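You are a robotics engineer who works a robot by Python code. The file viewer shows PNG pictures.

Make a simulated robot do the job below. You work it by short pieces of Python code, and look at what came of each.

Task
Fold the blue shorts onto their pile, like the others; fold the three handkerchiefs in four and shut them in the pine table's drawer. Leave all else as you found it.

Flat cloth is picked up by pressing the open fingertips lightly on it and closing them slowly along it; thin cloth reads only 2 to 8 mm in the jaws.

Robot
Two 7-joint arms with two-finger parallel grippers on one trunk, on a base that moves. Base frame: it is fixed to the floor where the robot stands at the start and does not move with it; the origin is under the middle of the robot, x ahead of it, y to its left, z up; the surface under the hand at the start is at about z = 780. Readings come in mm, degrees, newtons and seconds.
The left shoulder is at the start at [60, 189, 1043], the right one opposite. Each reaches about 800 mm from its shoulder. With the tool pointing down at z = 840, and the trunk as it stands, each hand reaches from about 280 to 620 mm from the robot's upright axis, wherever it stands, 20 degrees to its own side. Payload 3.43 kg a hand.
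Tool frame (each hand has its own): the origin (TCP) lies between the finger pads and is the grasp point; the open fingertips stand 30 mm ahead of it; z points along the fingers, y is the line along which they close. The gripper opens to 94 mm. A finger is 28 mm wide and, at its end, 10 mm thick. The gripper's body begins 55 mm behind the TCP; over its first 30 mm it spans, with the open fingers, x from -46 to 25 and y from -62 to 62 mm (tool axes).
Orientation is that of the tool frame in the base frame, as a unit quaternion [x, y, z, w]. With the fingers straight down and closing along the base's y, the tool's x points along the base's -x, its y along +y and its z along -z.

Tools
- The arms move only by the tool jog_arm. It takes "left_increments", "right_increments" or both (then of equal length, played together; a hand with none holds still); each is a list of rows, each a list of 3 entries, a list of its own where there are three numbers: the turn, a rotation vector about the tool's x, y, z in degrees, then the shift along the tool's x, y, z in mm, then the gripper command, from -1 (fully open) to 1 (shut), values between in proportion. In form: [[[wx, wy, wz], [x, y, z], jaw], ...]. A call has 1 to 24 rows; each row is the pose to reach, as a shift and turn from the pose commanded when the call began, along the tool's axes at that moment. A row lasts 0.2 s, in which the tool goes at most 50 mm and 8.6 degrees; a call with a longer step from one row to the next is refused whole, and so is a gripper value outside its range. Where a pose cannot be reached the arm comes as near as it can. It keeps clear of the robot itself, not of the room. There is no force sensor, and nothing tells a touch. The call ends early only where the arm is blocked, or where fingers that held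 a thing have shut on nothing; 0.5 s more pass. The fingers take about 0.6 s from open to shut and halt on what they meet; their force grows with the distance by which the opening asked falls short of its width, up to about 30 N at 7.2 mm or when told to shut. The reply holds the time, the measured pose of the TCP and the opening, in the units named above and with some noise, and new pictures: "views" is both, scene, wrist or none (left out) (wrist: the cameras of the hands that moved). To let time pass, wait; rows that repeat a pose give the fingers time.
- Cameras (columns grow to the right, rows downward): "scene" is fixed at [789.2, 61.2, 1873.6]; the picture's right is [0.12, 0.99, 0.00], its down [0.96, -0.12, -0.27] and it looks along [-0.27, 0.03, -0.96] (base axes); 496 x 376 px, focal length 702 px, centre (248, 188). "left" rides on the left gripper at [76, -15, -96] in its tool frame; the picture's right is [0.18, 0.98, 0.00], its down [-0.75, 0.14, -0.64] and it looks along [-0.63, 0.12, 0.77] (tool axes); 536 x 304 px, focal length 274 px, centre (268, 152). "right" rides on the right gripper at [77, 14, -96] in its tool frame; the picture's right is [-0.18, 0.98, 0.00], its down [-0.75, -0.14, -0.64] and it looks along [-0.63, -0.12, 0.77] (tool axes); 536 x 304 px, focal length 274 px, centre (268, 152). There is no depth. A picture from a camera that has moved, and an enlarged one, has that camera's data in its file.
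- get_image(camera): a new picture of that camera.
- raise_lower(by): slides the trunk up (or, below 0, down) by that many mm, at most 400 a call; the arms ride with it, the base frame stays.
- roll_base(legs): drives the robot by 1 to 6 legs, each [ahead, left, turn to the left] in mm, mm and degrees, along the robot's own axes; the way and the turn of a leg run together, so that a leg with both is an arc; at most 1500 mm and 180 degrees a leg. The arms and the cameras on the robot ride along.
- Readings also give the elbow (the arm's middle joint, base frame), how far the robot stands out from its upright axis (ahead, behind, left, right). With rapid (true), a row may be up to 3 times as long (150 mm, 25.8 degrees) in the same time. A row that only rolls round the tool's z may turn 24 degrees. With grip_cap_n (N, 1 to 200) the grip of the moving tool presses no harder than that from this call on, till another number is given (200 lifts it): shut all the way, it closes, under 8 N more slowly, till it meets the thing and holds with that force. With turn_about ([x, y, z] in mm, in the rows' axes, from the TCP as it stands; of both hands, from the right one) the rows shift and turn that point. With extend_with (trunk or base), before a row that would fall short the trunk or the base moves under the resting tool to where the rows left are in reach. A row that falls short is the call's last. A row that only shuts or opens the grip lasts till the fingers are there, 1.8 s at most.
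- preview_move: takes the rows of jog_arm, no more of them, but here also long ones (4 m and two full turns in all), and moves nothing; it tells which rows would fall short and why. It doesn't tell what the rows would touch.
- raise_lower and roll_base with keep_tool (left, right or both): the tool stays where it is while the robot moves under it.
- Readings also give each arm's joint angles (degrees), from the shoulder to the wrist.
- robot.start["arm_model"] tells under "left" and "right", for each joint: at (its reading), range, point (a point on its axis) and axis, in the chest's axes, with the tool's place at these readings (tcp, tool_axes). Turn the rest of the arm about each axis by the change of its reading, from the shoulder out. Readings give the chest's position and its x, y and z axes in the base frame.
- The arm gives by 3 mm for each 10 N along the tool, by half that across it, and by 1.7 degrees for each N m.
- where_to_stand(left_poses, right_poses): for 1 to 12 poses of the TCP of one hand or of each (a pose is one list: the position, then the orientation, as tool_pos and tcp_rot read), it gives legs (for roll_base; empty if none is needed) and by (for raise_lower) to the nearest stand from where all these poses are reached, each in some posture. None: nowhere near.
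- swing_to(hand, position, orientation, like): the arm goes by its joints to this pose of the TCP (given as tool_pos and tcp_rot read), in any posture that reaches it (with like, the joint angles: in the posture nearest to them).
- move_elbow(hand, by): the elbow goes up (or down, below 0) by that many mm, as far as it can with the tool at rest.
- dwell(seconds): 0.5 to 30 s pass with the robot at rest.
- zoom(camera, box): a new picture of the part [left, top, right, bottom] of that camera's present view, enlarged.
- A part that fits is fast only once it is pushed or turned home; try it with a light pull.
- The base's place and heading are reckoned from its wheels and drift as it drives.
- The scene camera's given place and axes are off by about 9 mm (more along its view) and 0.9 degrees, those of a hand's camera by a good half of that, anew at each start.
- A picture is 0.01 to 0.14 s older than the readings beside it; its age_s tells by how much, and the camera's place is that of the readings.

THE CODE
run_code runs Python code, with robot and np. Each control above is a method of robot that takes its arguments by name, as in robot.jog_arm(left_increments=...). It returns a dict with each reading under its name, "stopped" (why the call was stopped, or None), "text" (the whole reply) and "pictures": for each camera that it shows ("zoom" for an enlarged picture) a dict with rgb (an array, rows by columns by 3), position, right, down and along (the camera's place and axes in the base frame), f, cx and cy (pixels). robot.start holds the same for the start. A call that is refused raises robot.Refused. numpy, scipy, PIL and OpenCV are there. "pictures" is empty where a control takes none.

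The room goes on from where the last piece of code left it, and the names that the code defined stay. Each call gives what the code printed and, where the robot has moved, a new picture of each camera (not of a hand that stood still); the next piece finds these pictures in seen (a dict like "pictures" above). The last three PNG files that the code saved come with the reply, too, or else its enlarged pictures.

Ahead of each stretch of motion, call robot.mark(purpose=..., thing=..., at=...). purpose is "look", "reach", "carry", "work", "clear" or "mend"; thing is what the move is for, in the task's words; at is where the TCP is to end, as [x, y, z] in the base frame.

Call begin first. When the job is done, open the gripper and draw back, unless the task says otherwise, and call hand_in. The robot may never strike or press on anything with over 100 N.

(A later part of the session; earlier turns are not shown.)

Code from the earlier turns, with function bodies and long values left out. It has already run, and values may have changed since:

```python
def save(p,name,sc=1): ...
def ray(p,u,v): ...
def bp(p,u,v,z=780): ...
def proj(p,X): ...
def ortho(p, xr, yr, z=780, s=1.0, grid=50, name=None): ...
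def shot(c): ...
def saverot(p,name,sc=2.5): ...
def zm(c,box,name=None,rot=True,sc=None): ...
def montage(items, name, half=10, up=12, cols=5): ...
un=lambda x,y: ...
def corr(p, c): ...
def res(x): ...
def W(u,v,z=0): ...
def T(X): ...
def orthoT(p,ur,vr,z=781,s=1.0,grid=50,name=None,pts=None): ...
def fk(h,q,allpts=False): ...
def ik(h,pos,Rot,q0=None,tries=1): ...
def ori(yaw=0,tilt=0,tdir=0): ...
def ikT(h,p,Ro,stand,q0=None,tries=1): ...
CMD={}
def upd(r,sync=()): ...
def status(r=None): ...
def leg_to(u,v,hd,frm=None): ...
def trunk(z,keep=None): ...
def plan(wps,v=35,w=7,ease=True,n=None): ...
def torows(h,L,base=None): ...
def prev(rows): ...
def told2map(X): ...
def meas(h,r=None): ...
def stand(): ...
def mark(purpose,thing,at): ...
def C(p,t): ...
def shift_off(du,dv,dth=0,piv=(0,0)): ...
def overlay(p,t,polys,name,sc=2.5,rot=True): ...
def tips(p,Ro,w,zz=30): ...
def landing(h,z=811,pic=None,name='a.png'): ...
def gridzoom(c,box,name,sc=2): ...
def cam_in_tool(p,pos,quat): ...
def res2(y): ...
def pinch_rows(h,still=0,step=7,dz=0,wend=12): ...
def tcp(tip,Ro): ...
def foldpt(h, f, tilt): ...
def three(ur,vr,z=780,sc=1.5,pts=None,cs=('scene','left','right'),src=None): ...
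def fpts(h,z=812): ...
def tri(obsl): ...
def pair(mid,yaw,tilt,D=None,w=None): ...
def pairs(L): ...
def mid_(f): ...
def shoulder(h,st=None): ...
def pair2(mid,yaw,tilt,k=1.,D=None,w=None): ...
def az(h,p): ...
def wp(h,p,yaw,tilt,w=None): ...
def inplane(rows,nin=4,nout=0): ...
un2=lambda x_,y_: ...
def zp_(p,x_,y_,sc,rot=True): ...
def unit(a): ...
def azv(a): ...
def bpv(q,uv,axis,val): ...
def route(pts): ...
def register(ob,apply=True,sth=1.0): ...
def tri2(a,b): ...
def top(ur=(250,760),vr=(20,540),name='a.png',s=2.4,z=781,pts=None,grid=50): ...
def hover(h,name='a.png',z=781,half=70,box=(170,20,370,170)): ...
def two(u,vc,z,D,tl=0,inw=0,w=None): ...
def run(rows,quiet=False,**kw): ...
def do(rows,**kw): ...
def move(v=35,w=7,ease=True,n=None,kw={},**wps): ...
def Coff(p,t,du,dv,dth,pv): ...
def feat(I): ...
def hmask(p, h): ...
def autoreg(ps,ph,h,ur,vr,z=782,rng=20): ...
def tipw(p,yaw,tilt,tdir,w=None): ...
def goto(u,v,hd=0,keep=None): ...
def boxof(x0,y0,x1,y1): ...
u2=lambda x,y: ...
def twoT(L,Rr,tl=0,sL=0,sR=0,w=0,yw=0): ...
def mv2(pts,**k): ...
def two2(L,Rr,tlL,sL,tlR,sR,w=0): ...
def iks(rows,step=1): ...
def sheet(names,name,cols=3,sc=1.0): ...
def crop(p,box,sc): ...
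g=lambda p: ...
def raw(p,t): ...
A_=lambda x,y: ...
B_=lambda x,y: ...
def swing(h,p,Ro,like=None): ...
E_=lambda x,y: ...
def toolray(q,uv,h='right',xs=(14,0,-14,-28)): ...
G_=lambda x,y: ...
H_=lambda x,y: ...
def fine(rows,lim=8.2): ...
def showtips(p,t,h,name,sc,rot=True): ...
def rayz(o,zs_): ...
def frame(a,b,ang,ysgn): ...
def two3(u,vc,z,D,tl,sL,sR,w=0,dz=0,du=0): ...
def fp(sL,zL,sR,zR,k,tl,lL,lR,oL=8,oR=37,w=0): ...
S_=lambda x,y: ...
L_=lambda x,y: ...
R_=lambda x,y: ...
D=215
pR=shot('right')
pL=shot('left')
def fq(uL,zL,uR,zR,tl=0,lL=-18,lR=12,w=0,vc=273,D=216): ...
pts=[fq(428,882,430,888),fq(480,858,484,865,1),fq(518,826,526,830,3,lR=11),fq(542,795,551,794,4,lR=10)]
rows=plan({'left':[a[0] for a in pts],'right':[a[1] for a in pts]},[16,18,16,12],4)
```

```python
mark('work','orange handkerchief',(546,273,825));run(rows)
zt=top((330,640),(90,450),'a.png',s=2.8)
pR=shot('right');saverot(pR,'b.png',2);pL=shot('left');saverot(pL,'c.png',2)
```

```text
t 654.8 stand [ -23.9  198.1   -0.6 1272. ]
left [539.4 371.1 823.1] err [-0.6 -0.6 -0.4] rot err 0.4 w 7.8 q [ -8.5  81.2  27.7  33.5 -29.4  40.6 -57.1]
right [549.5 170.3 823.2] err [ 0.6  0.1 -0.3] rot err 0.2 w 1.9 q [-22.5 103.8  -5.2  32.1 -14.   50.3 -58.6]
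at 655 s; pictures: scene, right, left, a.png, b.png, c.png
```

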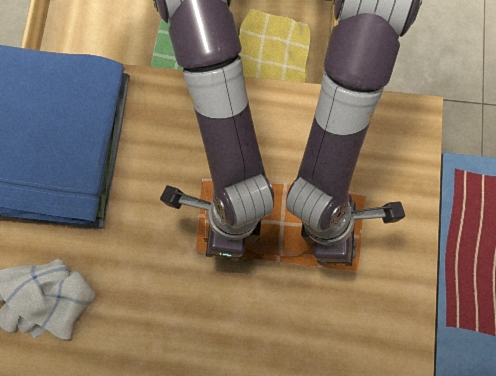

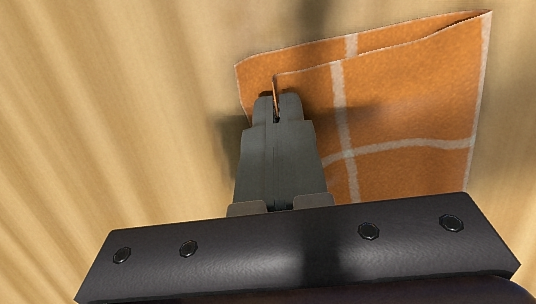

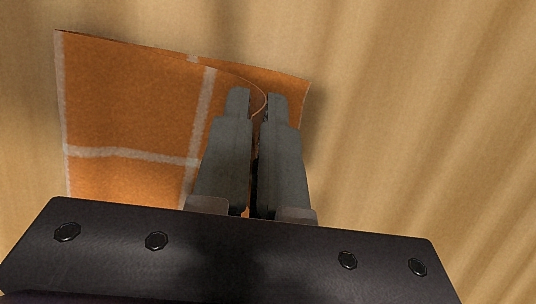

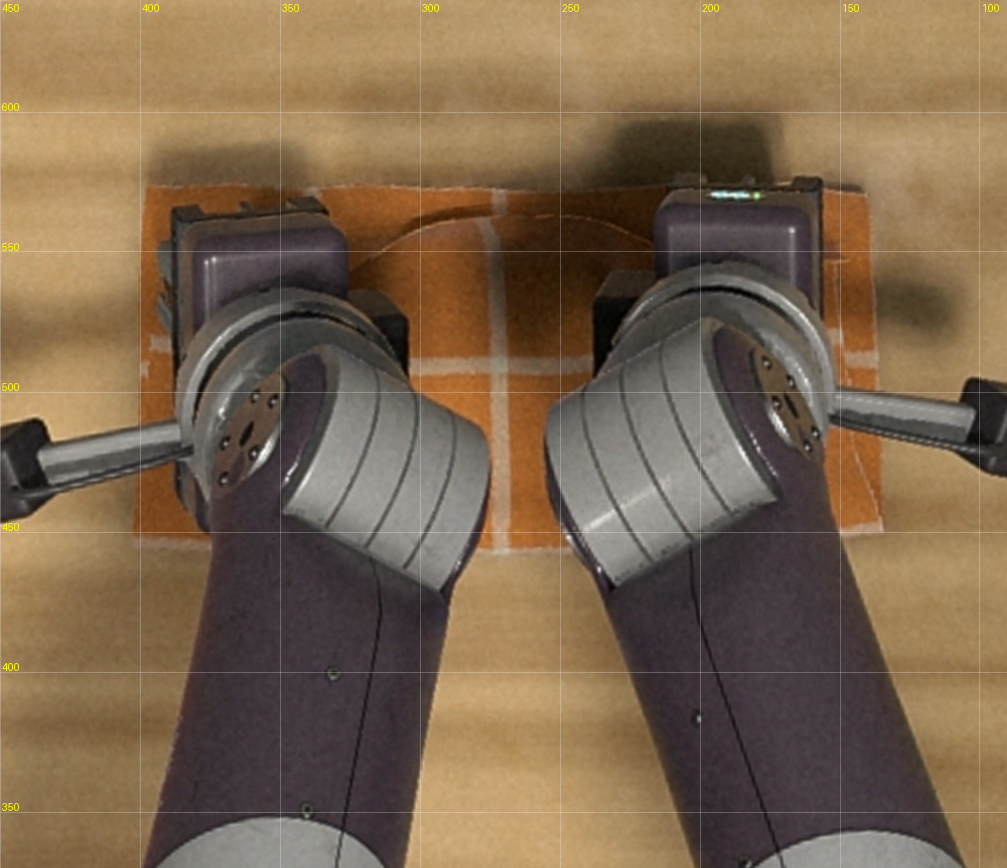

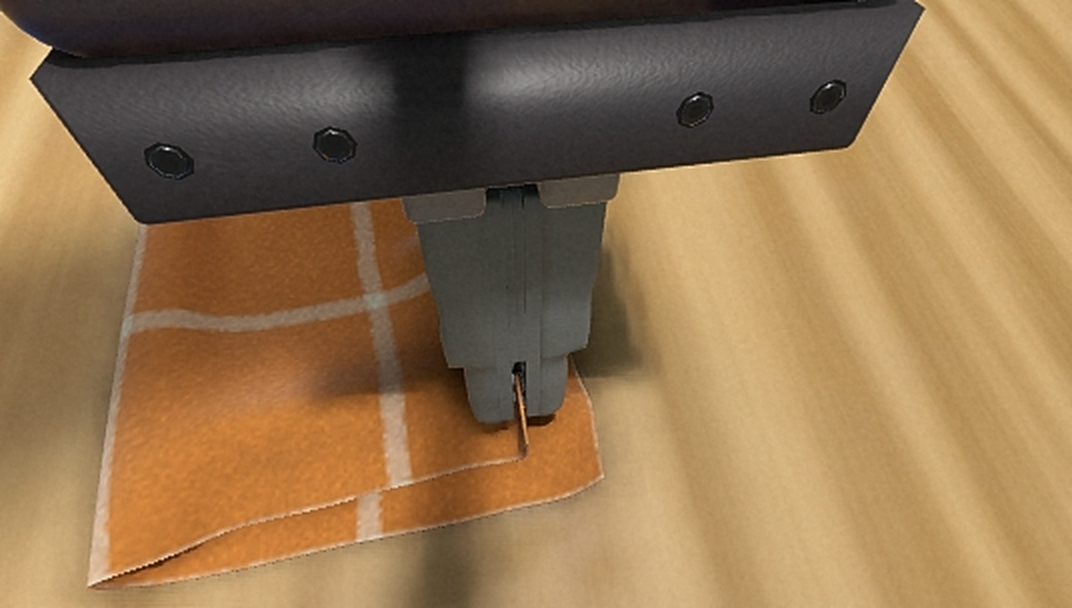

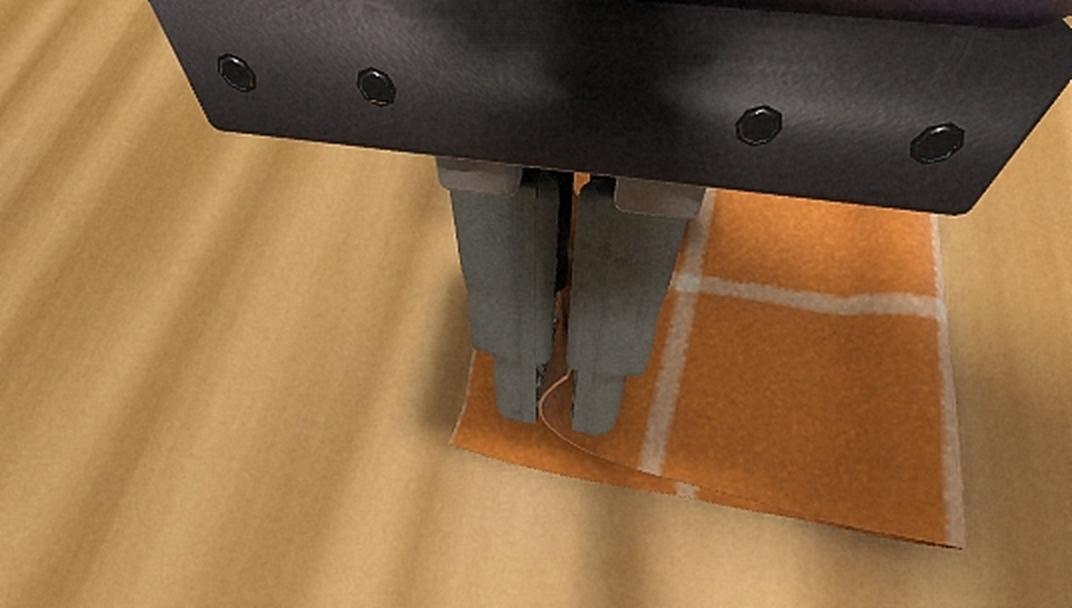

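```python
pts=[fq(552,794,562,793,7,lR=10,w=24,D=218),fq(572,797,578,796,12,lR=10,w=32,D=224),fq(585,825,590,825,15,-14,8,w=36,D=230)]
rows=plan({'left':[a[0] for a in pts],'right':[a[1] for a in pts]},[4,9,14],4,ease=False);iks(rows,3)
up=plan
mark('clear','orange handkerchief',(560,273,900));do(rows)
move(v=28,w=6,left=[tipw((545,450,930),-90,0,0,36)],right=[tipw((520,130,900),45,5,10,70)])
zt=top((400,620),(100,440),'a.png',s=3.2)
pR=shot('right');saverot(pR,'b.png',2)
```

```text
left [ -8.  83.  26.  32. -29.  40. -57.] 0.0
left [ -8.  83.  27.  30. -34.  37. -53.] 0.0
left [ -6.  75.  33.  34. -33.  29. -54.] 0.0
right [-22. 108.  -8.  27. -14.  52. -59.] 0.0
right [-22. 105.  -5.  30. -19.  46. -55.] 0.0
right [-21.  93.   1.  42. -23.  35. -51.] 0.0
7 rows: every row is in reach
t 656.8 stand [ -23.9  198.1   -0.6 1272. ]
left [576.8 380.8 853. ] err [-0.6  0.1 -0.1] rot err 0.1 w 35.5 q [ -5.7  72.   34.9  36.2 -35.   27.9 -51.8]
right [582.4 161.9 853.7] err [ 0.  -0.3  0. ] rot err 0.4 w 35.9 q [-21.1  89.6   3.4  45.2 -23.7  32.5 -49.5]
10 rows: every row is in reach
t 659.3 stand [ -23.9  198.1   -0.6 1272. ]
left [543.9 449.4 960.2] err [-1.1 -0.6  0.2] rot err 0.1 w 35.5 q [  7.9  56.4  27.5  53.6  -0.2  42.3 -97.2]
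right [516.8 129.6 929.8] err [-0.6  0.  -0.1] rot err 0.2 w 68.8 q [-15.2  62.7  13.6  72.4  -0.8  26.1 -29.6]
at 659 s; pictures: scene, right, left, a.png, b.png
```

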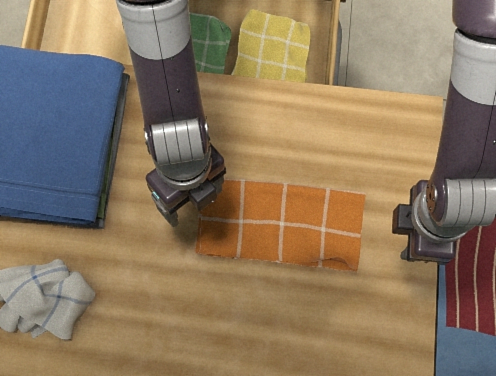

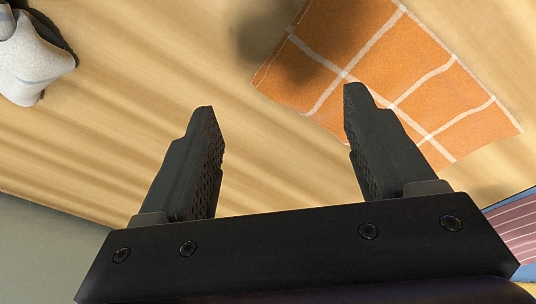

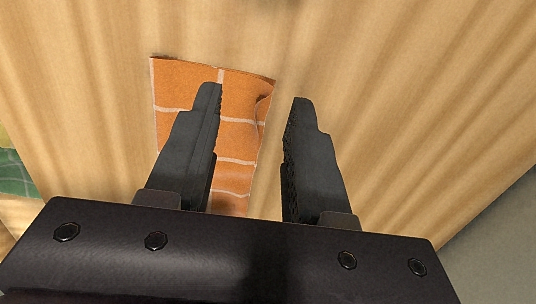

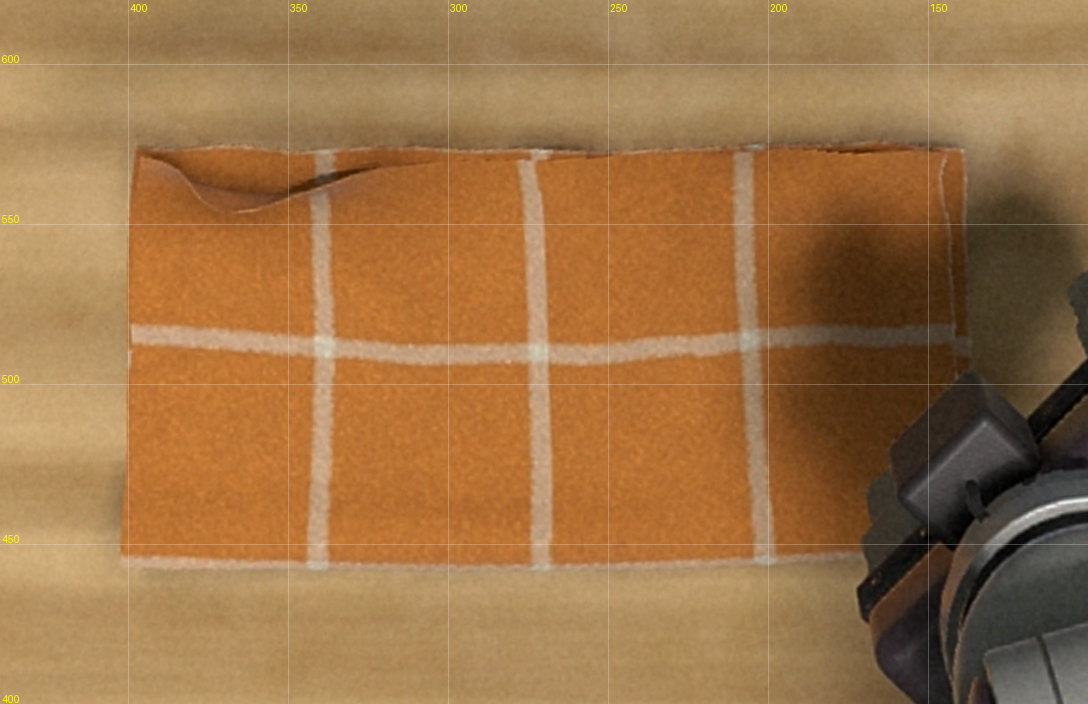

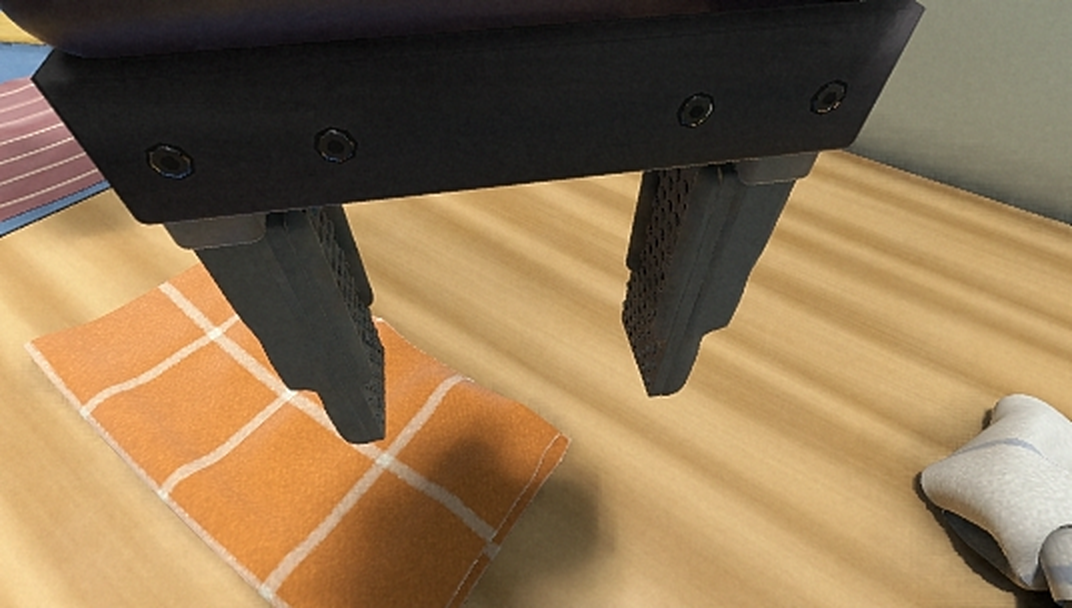

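```python
mark('reach','orange handkerchief',(508,270.5,808.6))
rows=plan({'right':[((510,225,885),ori(10,2,0),66),((508,270.5,832),ori(0),66),((508,270.5,808.8),ori(0),66)],'left':[tipw((480,470,950),-60,0,0,36),tipw((440,470,960),-35,0,0,36),tipw((420,465,965),-25,0,0,36)]},[28,22,9],7);iks(rows,5);do(rows)
zr=zm('right',(130,0,420,180),'a.png',sc=2)
```

```text
right [-16.  65.  12.  69.  -1.  28. -25.] 0.0
right [-26.  81.   6.  53.  -1.  39.  17.] 0.0
right [-30. 113. -12.  24.   0.  55.  29.] 2.0
right [-30. 115. -12.  22.   0.  55.  29.] 4.3
left [  8.  57.  27.  53.   0.  43. -95.] 0.0
left [ 11.  41.  36.  69.   0.  34. -69.] 0.0
left [ 13.  31.  42.  80.   0.  27. -41.] 0.0
left [ 12.  29.  43.  82.   0.  26. -37.] 0.0
13 rows: right hand would fall short: row 13 (row 13: the arm would meet the robot's body; short by 5.0 mm and 0.0 degrees; the last pose is in reach with the trunk moved by -150.0 mm; with extend_with the robot looks for a place from which the rows are in reach)
Traceback (most recent call last):
  File "code258", line 2, in <module>
    rows=plan({'right':[((510,225,885),ori(10,2,0),66),((508,270.5,832),ori(0),66),((508,270.5,808.8),ori(0),66)],'left':[tipw((480,470,950),-60,0,0,36),tipw((440,470,960),-35,0,0,36),tipw((420,465,965),-25,0,0,36)]},[28,22,9],7);iks(rows,5);do(rows)
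                                                                                                                                                                                                                                                  ~~^^^^^^
  File "code87", line 18, in do
    if 'every row' not in r['text']: raise Exception('not in reach')
                                     ^^^^^^^^^^^^^^^^^^^^^^^^^^^^^^^
Exception: not in reach
at 659 s; pictures: scene
```

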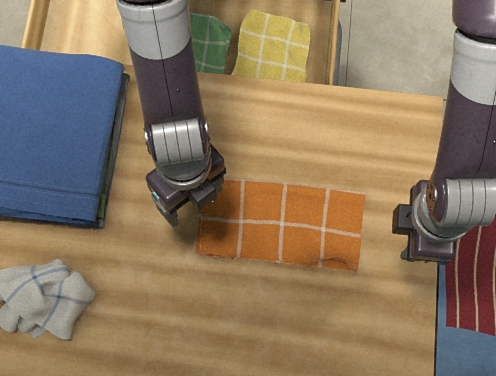

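```python
trunk(1205)
rows=plan({'right':[((511,220,860),ori(14,2,0),66),((508,270.5,832),ori(0),66),((508,270.5,808.8),ori(0),66)],'left':[tipw((490,465,900),-60,0,0,36),tipw((440,470,930),-30,0,0,36),tipw((420,465,940),-20,0,0,36)]},[28,22,9],7);iks(rows,5);do(rows)
zr=zm('right',(130,0,420,180),'a.png',sc=2)
```

```text
t 660.7 stand [ -23.9  198.1   -0.6 1206.2]
left [544.2 449.5 893.5] err [0. 0. 0.] rot err 0.0 w 35.5 q [  8.   56.6  27.7  52.8  -0.1  42.7 -97.2]
right [516.9 129.6 863.8] err [0. 0. 0.] rot err 0.0 w 68.8 q [-15.2  62.8  13.7  72.1  -0.9  26.2 -29.6]
right [-16.  65.  13.  70.  -1.  28. -25.] 0.0
right [-26.  74.   7.  57.  -1.  41.  16.] 0.0
right [-30.  88.   1.  43.   0.  48.  29.] 0.0
right [-30.  90.   1.  41.   0.  48.  29.] 0.0
left [  8.  56.  28.  53.  -0.  43. -94.] 0.0
left [ 11.  38.  36.  70.   0.  36. -64.] 0.0
left [ 13.  25.  41.  83.   0.  32. -36.] 0.0
left [ 12.  23.  41.  84.   0.  31. -32.] 0.0
13 rows: every row is in reach
t 664.2 stand [ -23.9  198.1   -0.6 1206.3]
left [419.7 465.3 969.5] err [-0.3  0.3 -0.5] rot err 0.3 w 35.5 q [ 12.7  22.1  41.8  85.8   0.4  30.  -32.2]
right [508.2 270.8 810.4] err [0.2 0.3 1.6] rot err 0.2 w 65.9 q [-29.9  87.9   2.3  43.1   0.   46.6  29.2]
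at 664 s; pictures: scene, right, left, a.png
```

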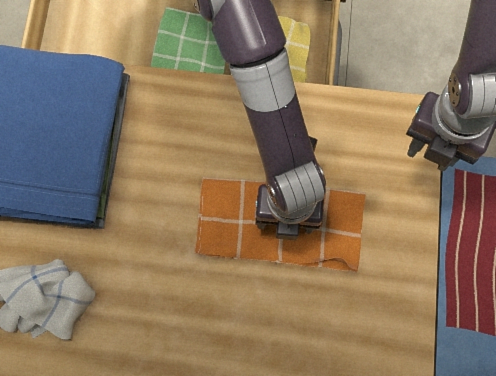

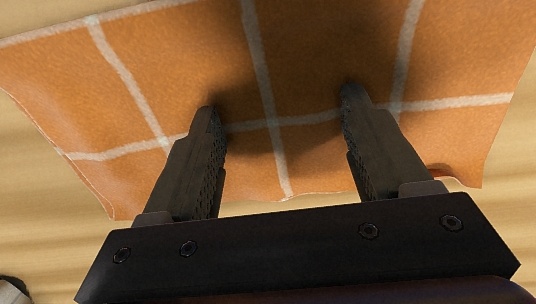

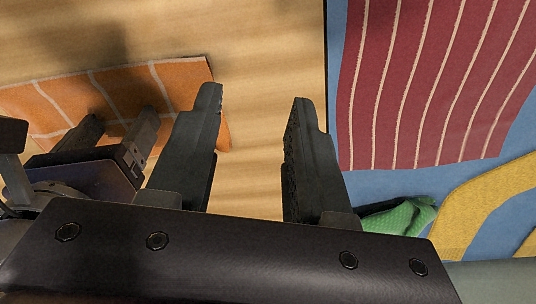

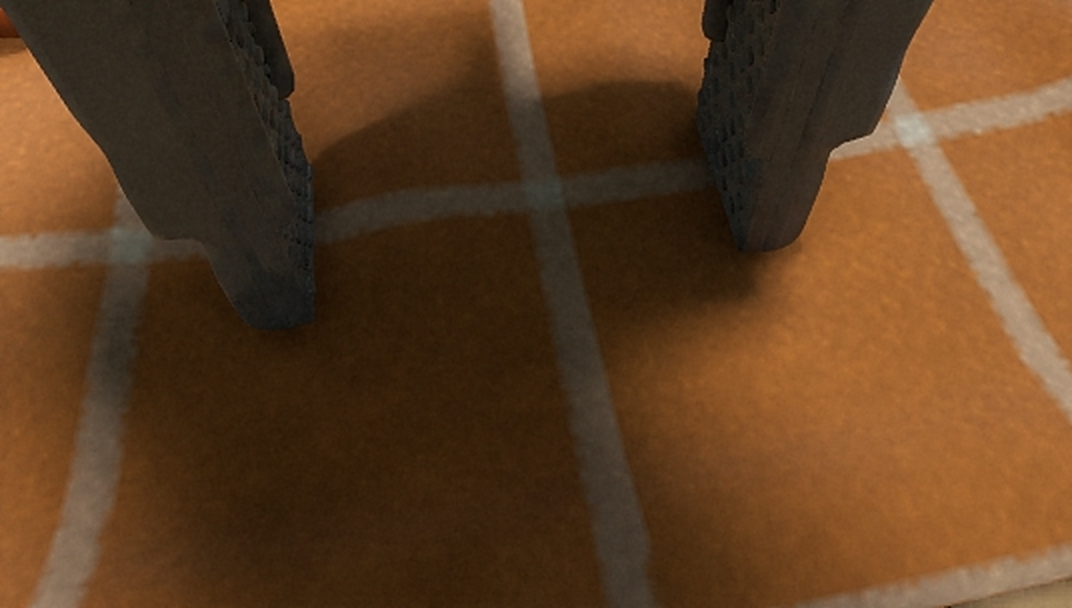

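```python
qr=C(zr,'right');c_=T(bp(qr,*zp_(zr,545,195,2),783));print(c_,meas('right')[0])
mark('work','orange handkerchief',CMD['right'][0])
run({'right':pinch_rows('right',step=9)})
zr=zm('right',(130,0,420,180),'a.png',sc=2)
zl=zm('left',(0,30,260,180),'b.png',sc=2)
```

```text
[510.1 266.6 783. ] [508.2 270.8 810.4]
t 672.0 stand [ -23.9  198.1   -0.6 1206.2]
left [419.8 465.3 969.5] err [-0.2  0.3 -0.5] rot err 0.3 w 35.5 q [ 12.7  22.1  41.9  85.9   0.4  30.  -32.1]
right [508.7 271.  810.5] err [0.7 0.5 1.7] rot err 0.3 w 3.3 q [-29.9  87.5   2.6  43.6   0.1  46.   29.3]
at 672 s; pictures: scene, right, a.png, b.png
```

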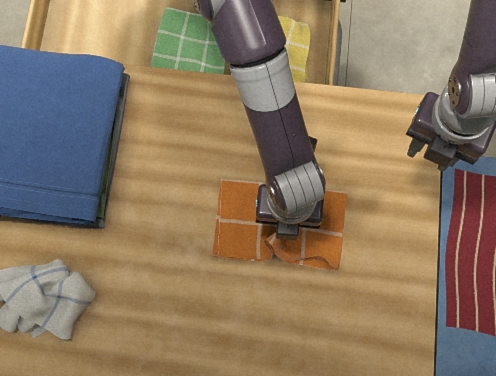

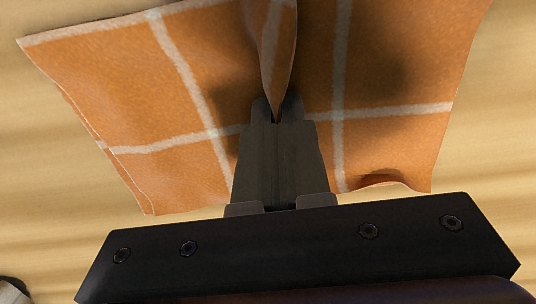

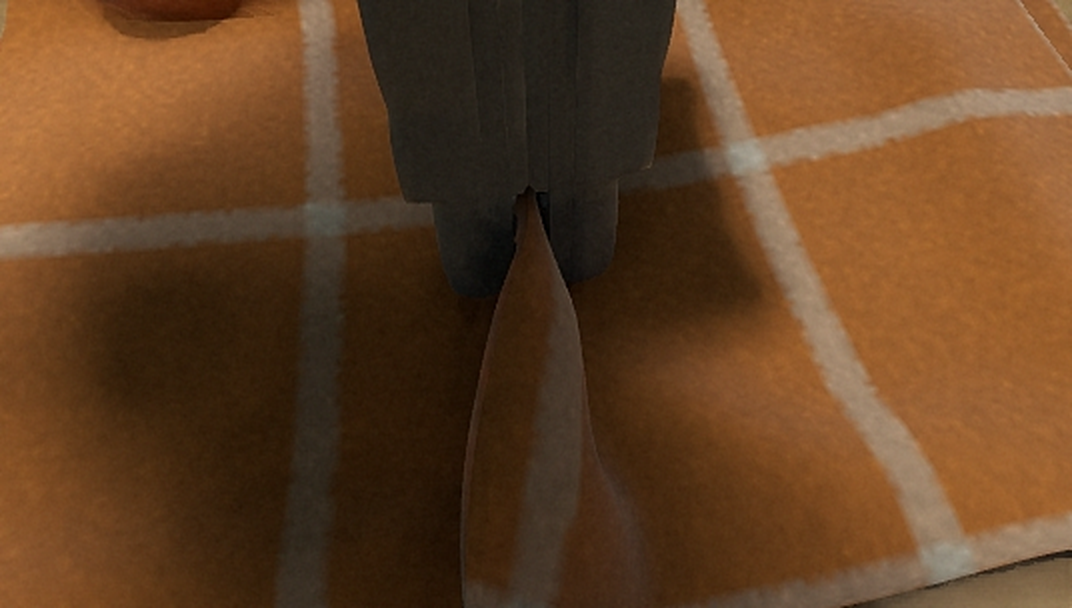

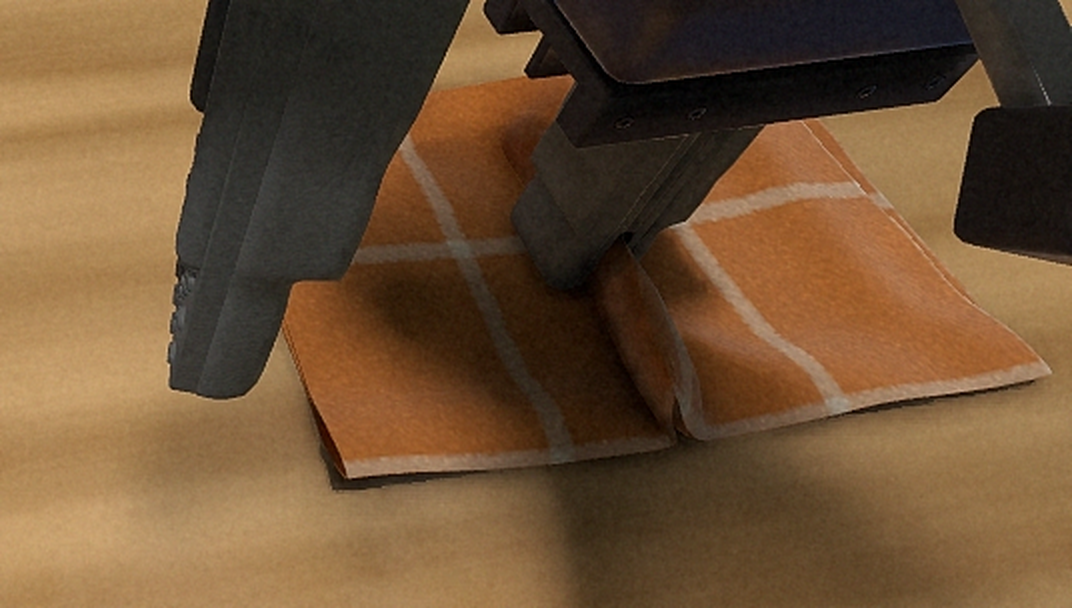

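```python
zt=top((420,600),(150,400),'a.png',s=4)
mark('carry','orange handkerchief',(500,270,950))
move(v=[10,16],right=[((508,270.5,850),ori(0),0),((500,268,945),ori(0),0)])
zl=zm('left',(0,30,300,200),'b.png',sc=2)
zs=zm('scene',(220,170,350,290),'c.png',rot=True,sc=2.2)
```

```text
12 rows: every row is in reach
t 674.9 stand [ -23.9  198.1   -0.6 1206.1]
left [420.3 464.8 969.2] err [ 0.3 -0.2 -0.8] rot err 0.3 w 35.5 q [ 12.7  22.1  41.8  85.8   0.4  30.  -32.1]
right [499.5 268.2 944.4] err [-0.5  0.2 -0.6] rot err 0.2 w 3.3 q [-30.2  62.6   6.4  62.5   0.   48.2  29.6]
at 676 s; pictures: scene, right, a.png, b.png, c.png
```

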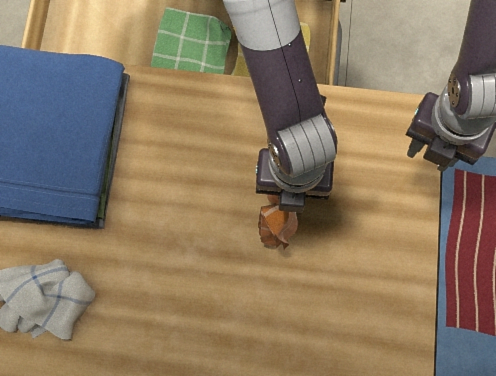

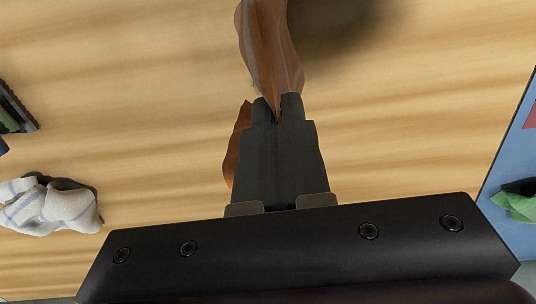

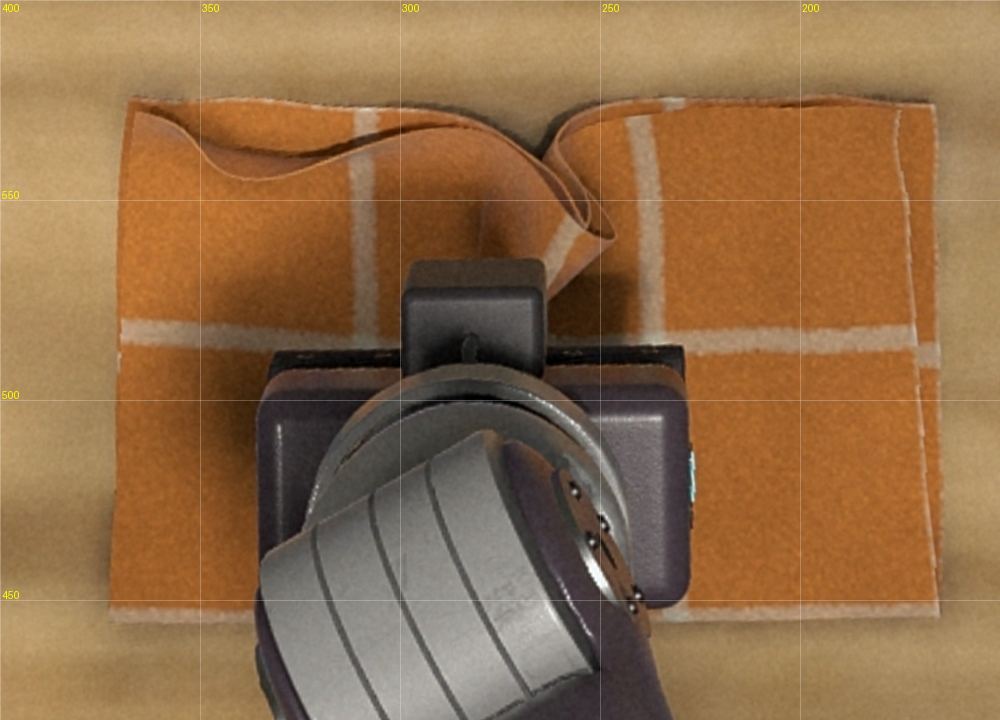

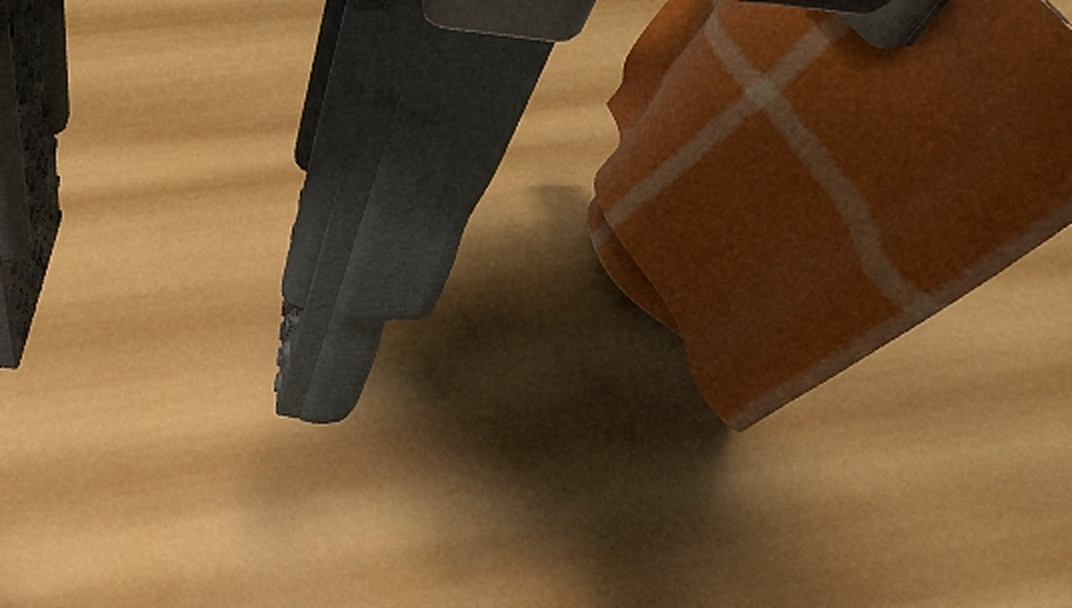

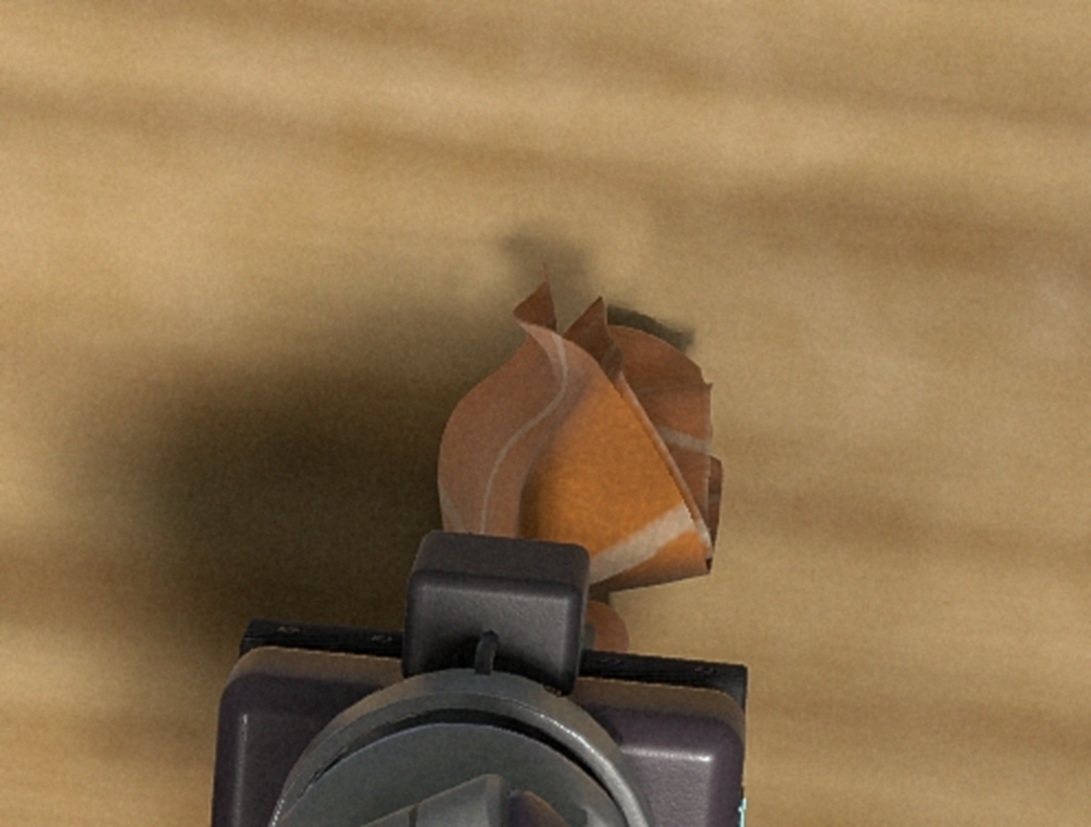

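```python
lay=[tipw((150,-22,830),0,18,90),tipw((150,-25,778),0,26,90),tipw((150,-52,752),0,30,90),tipw((150,-84,726),0,32,90),tipw((150,-110,702),0,32,90)]
for b in[(-300,0,0,1160),(-300,-40,0,1160),(-270,0,0,1180),(-270,0,0,1205)]:
    q=[-20,60,10,70,0,30,20];out=[]
    for a in lay:
        q,e=ikT('right',a[0],a[1],b,q0=q);out.append((np.round(q).tolist(),round(e)))
    print(b,out[0],out[-1])
    print('  green',[(np.round(x[0]),round(x[1])) for x in[ikT('right',(200,100,706),ori(0),b,q0=[-20,60,10,70,0,30,20]),ikT('left',(200,230,706),ori(0),b,q0=[0,60,30,70,0,30,0])]])
```

```text
(-300, 0, 0, 1160) ([-14.0, 37.0, 40.0, 78.0, 43.0, 26.0, -26.0], 0) ([7.0, 61.0, 49.0, 51.0, 59.0, 38.0, -60.0], 0)
  green [(array([-33., 100.,  -2.,  36.,   0.,  46.,  33.]), 0), (array([ 5., 73., 26., 57.,  0., 23., -5.]), 0)]
(-300, -40, 0, 1160) ([-19.0, 40.0, 37.0, 77.0, 43.0, 26.0, -20.0], 0) ([1.0, 61.0, 51.0, 51.0, 63.0, 36.0, -59.0], 0)
  green [(array([-37., 113., -12.,  23.,   0.,  55.,  37.]), 7), (array([ 11.,  74.,  25.,  56.,   0.,  24., -11.]), 0)]
(-270, 0, 0, 1180) ([-15.0, 31.0, 56.0, 73.0, 48.0, 24.0, -30.0], 0) ([7.0, 59.0, 63.0, 43.0, 60.0, 37.0, -63.0], 0)
  green [(array([-35.,  96.,   3.,  43.,   0.,  37.,  35.]), 0), (array([ 6., 73., 30., 60.,  0., 17., -6.]), 0)]
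(-270, 0, 0, 1205) ([-15.0, 34.0, 60.0, 66.0, 49.0, 23.0, -31.0], 0) ([7.0, 65.0, 62.0, 36.0, 59.0, 38.0, -62.0], 0)
  green [(array([-35., 105.,  -1.,  36.,   0.,  40.,  35.]), 0), (array([ 6., 79., 28., 56.,  0., 17., -6.]), 0)]
at 676 s; pictures: none, as the robot has not moved
```

```python
mark('carry','orange handkerchief',(150,-110,730))
move(v=22,right=[((400,175,975),ori(0,6,90),0)])
goto(-262,15,0);trunk(1180)
pR=shot('right');saverot(pR,'a.png',2);pL=shot('left');saverot(pL,'b.png',2)
zt=top((60,300),(-220,340),'c.png',s=1.8,z=678)
```

```text
8 rows: every row is in reach
t 678.2 stand [ -23.9  198.1   -0.6 1206.1]
left [420.2 464.5 969.3] err [ 0.2 -0.5 -0.7] rot err 0.3 w 35.5 q [ 12.7  22.2  41.8  85.7   0.4  30.1 -32.1]
right [400.1 174.6 974.5] err [ 0.1 -0.4 -0.5] rot err 0.2 w 3.3 q [-22.7  32.6  21.6  98.9  13.3  24.9  10. ]
t 680.8 stand [-258.4   16.     0.2 1206.3]
left [174.1 288.  970.2] err [0. 0. 0.] rot err 0.0 w 35.5 q [ 12.7  22.1  41.8  85.8   0.4  30.  -32.1]
right [158.8  -2.3 974.9] err [0. 0. 0.] rot err 0.0 w 3.3 q [-22.7  32.6  21.6  98.9  13.2  25.   10.2]
t 682.0 stand [-258.3   16.     0.2 1180.1]
left [174.2 288.4 944.2] err [0. 0. 0.] rot err 0.0 w 35.5 q [ 12.7  22.   41.9  85.9   0.4  30.  -32.2]
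right [159.3  -1.6 948.2] err [0. 0. 0.] rot err 0.0 w 3.3 q [-22.7  32.6  21.7  98.8  13.2  25.1  10.2]
at 682 s; pictures: scene, right, left, a.png, b.png, c.png
```

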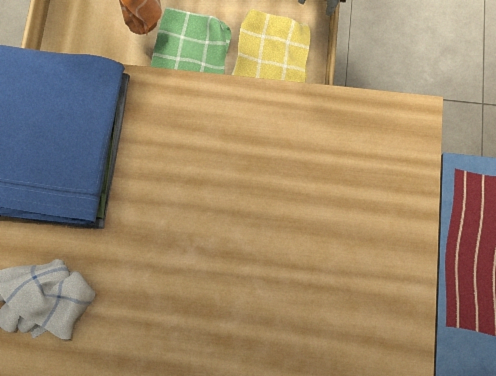

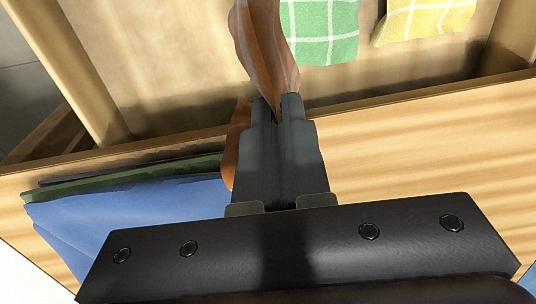

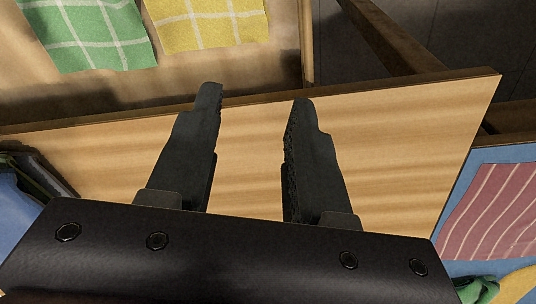

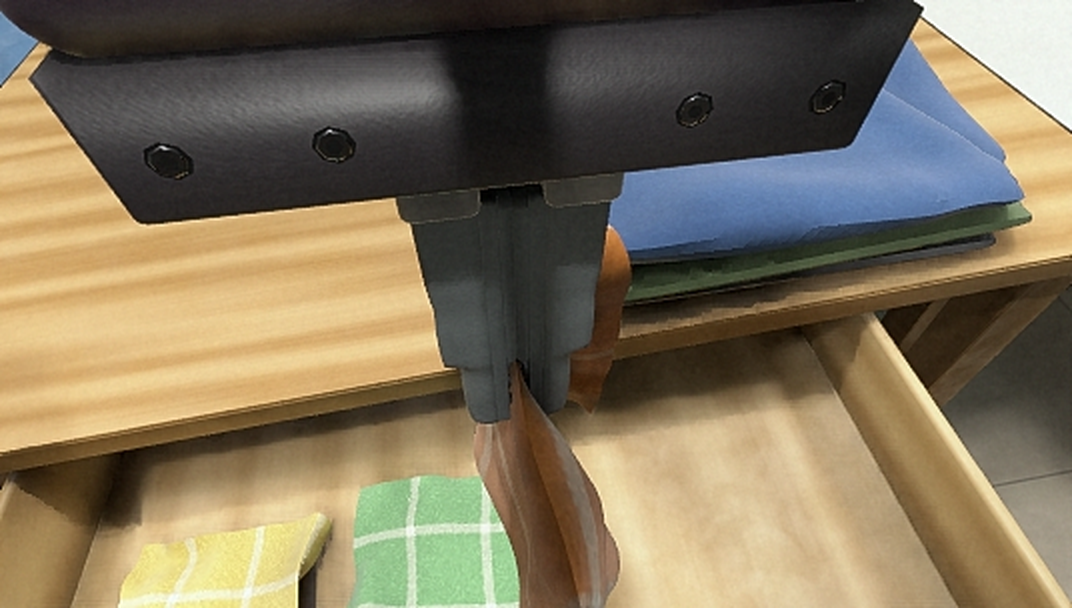

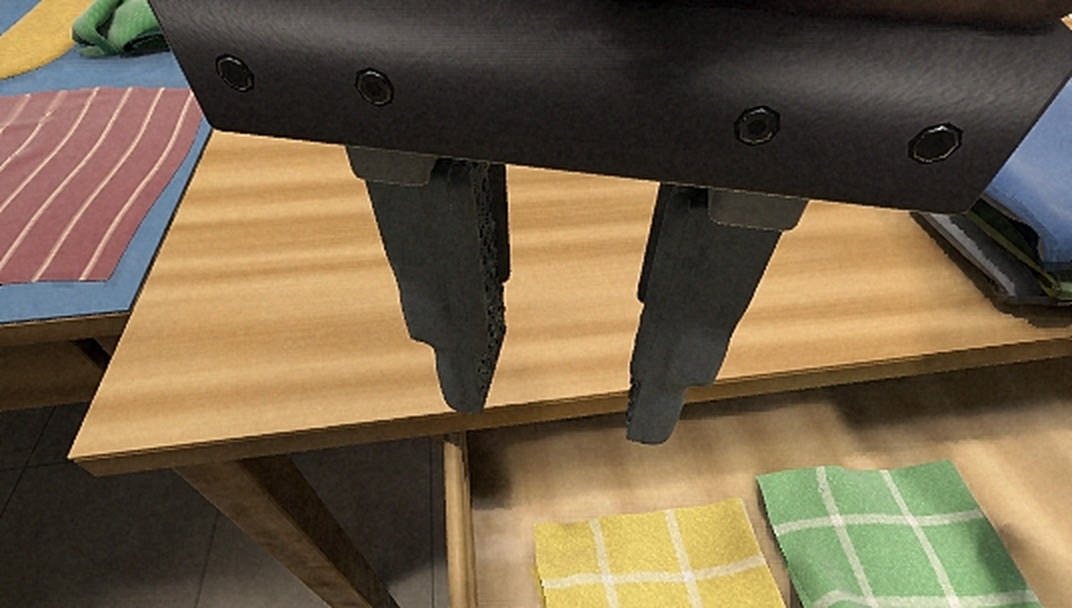

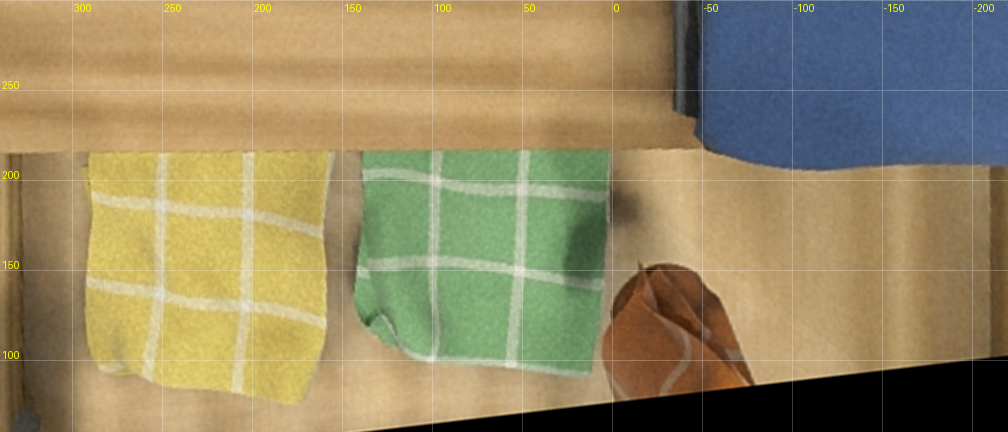

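```python
qr=C(pR,'right');ql=C(pL,'left')
print('L corner',T(bp(ql,*u2(68,457),779)),'front',T(bp(ql,*u2(1070,337),779)),'left edge',T(bp(ql,*u2(213,131),779)))
print('R front',T(bp(qr,*u2(2,456),779)),T(bp(qr,*u2(1070,254),779)))
print('R wall top outer',T(bp(qr,*u2(876,312),745)),T(bp(qr,*u2(1062,607),745)),'inner',T(bp(qr,*u2(862,315),745)),T(bp(qr,*u2(1040,607),745)))
print('R wall foot',T(bp(qr,*u2(802,330),676)),T(bp(qr,*u2(958,607),676)))
print('green far corners L',T(bp(ql,*u2(757,477),680)),T(bp(ql,*u2(952,461),680)),'R',T(bp(qr,*u2(360,488),680)))
```

```text
L corner [251.1 519.6 779. ] front [251.2 -42.6 779. ] left edge [553.3 520.  779. ]
R front [255.2 305.7 779. ] [ 255.4 -328.8  779. ]
R wall top outer [ 261.4 -227.   745. ] [  91.2 -219.5  745. ] inner [ 261.1 -217.6  745. ] [  92.8 -210.3  745. ]
R wall foot [ 299.1 -215.4  676. ] [ 103.1 -214.4  676. ]
green far corners L [230.6 132.5 680. ] [222.9  -7.8 680. ] R [238.  132.5 680. ]
at 682 s; pictures: none, as the robot has not moved
```

```python
shift_off(7,5,0)
lay=[tipw((152,-22,830),0,18,90,0),tipw((150,-27,778),0,26,90,0),tipw((150,-54,752),0,30,90,0),tipw((150,-86,728),0,31,90,0),tipw((150,-110,706),0,31,90,0)]
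rows=plan({'right':lay},[26,18,16,14,10],6);iks(rows,5)
mark('carry','orange handkerchief',lay[-1][0]);do(rows)
pR=shot('right');saverot(pR,'a.png',2)
zt=top((60,240),(-220,60),'c.png',s=3.4,z=680)
```

```text
right [-21.  33.  24.  99.  19.  22.   3.] 0.0
right [ -9.  33.  61.  71.  65.  25. -53.] 0.0
right [  3.  46.  65.  57.  68.  33. -68.] 0.0
right [ 10.  56.  61.  52.  63.  35. -70.] 0.0
right [ 11.  56.  61.  51.  62.  35. -70.] 0.0
17 rows: every row is in reach
t 686.6 stand [-251.4   21.     0.2 1180.3]
left [181.3 292.6 943.8] err [ 0.1 -0.8 -0.4] rot err 0.0 w 35.5 q [ 12.7  22.   42.   85.9   0.4  30.  -32.2]
right [ 150.8 -125.1  732. ] err [0.8 0.4 0.3] rot err 0.2 w 3.3 q [ 10.4  57.1  58.4  53.4  63.6  34.7 -70.7]
at 687 s; pictures: scene, right, a.png, c.png
```

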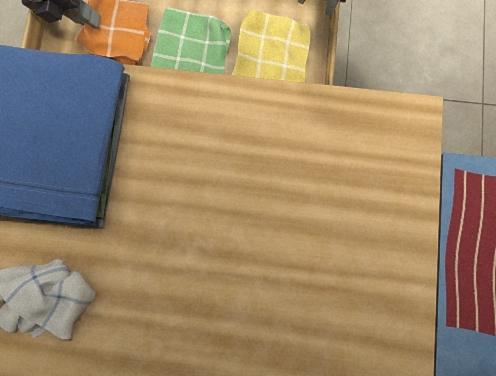

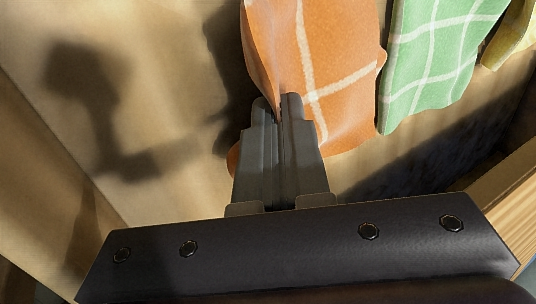

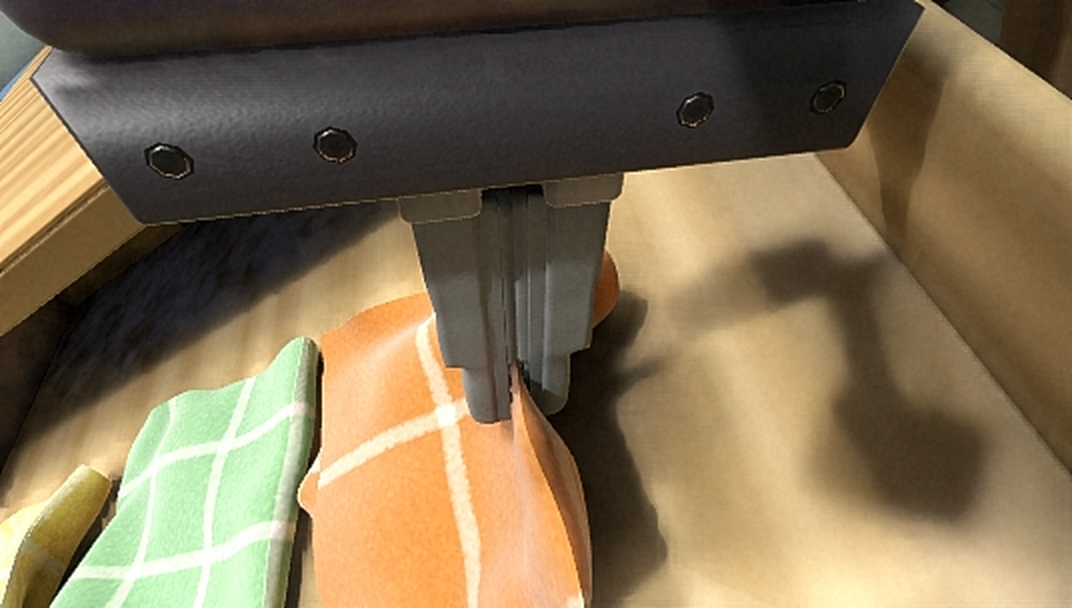

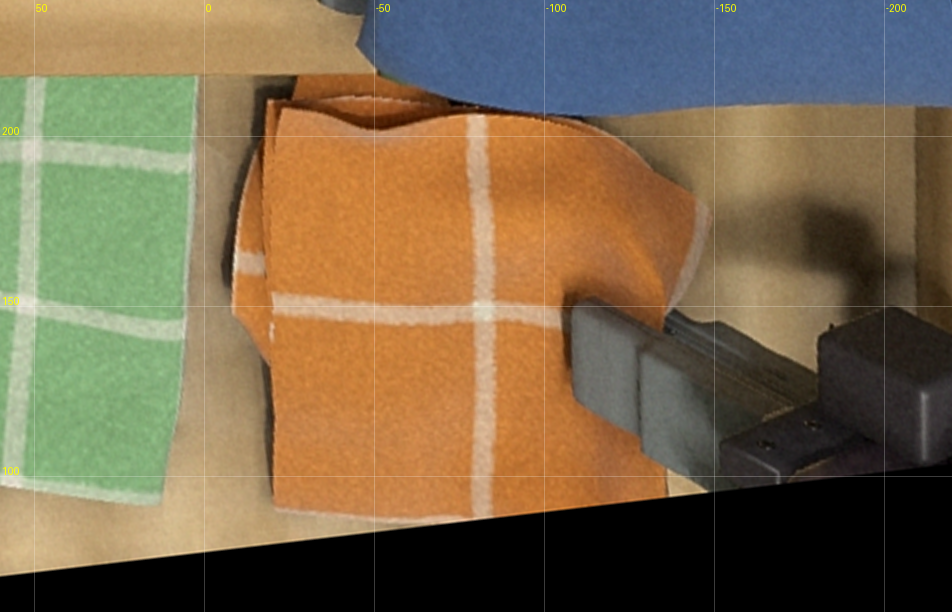

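```python
a_=tipw((150,-114,696),0,32,90,0)
mark('clear','orange handkerchief',(150,-150,830))
move(v=8,right=[a_]) 
z_=a_[1][:,2]
run({'right':[(a_[0]-2*z_,a_[1],20)]},quiet=True)
move(v=[9,22],right=[tipw((150,-142,724),0,30,90,22),tipw((150,-130,820),0,12,90,30)])
pR=shot('right');saverot(pR,'a.png',2)
zt=top((60,240),(-220,60),'c.png',s=3.4,z=680)
```

```text
3 rows: every row is in reach
t 687.5 stand [-251.4   21.     0.2 1180.3]
left [181.3 292.5 943.8] err [ 0.1 -0.9 -0.4] rot err 0.0 w 35.5 q [ 12.7  22.   42.   85.9   0.4  30.  -32.2]
right [ 150.6 -129.3  721.3] err [ 0.6  0.6 -0.1] rot err 0.2 w 3.3 q [ 11.5  60.2  57.4  51.3  63.1  35.8 -71.4]
11 rows: every row is in reach
t 691.0 stand [-251.4   21.     0.2 1180.3]
left [181.3 292.6 943.8] err [ 0.1 -0.8 -0.4] rot err 0.0 w 35.5 q [ 12.7  22.   41.9  85.8   0.4  30.  -32.1]
right [ 150.4 -135.9  849.7] err [0.4 0.3 0.4] rot err 0.3 w 30.3 q [  1.7  31.5  49.5  85.7  42.5  18.  -42.3]
at 691 s; pictures: scene, right, a.png, c.png
```

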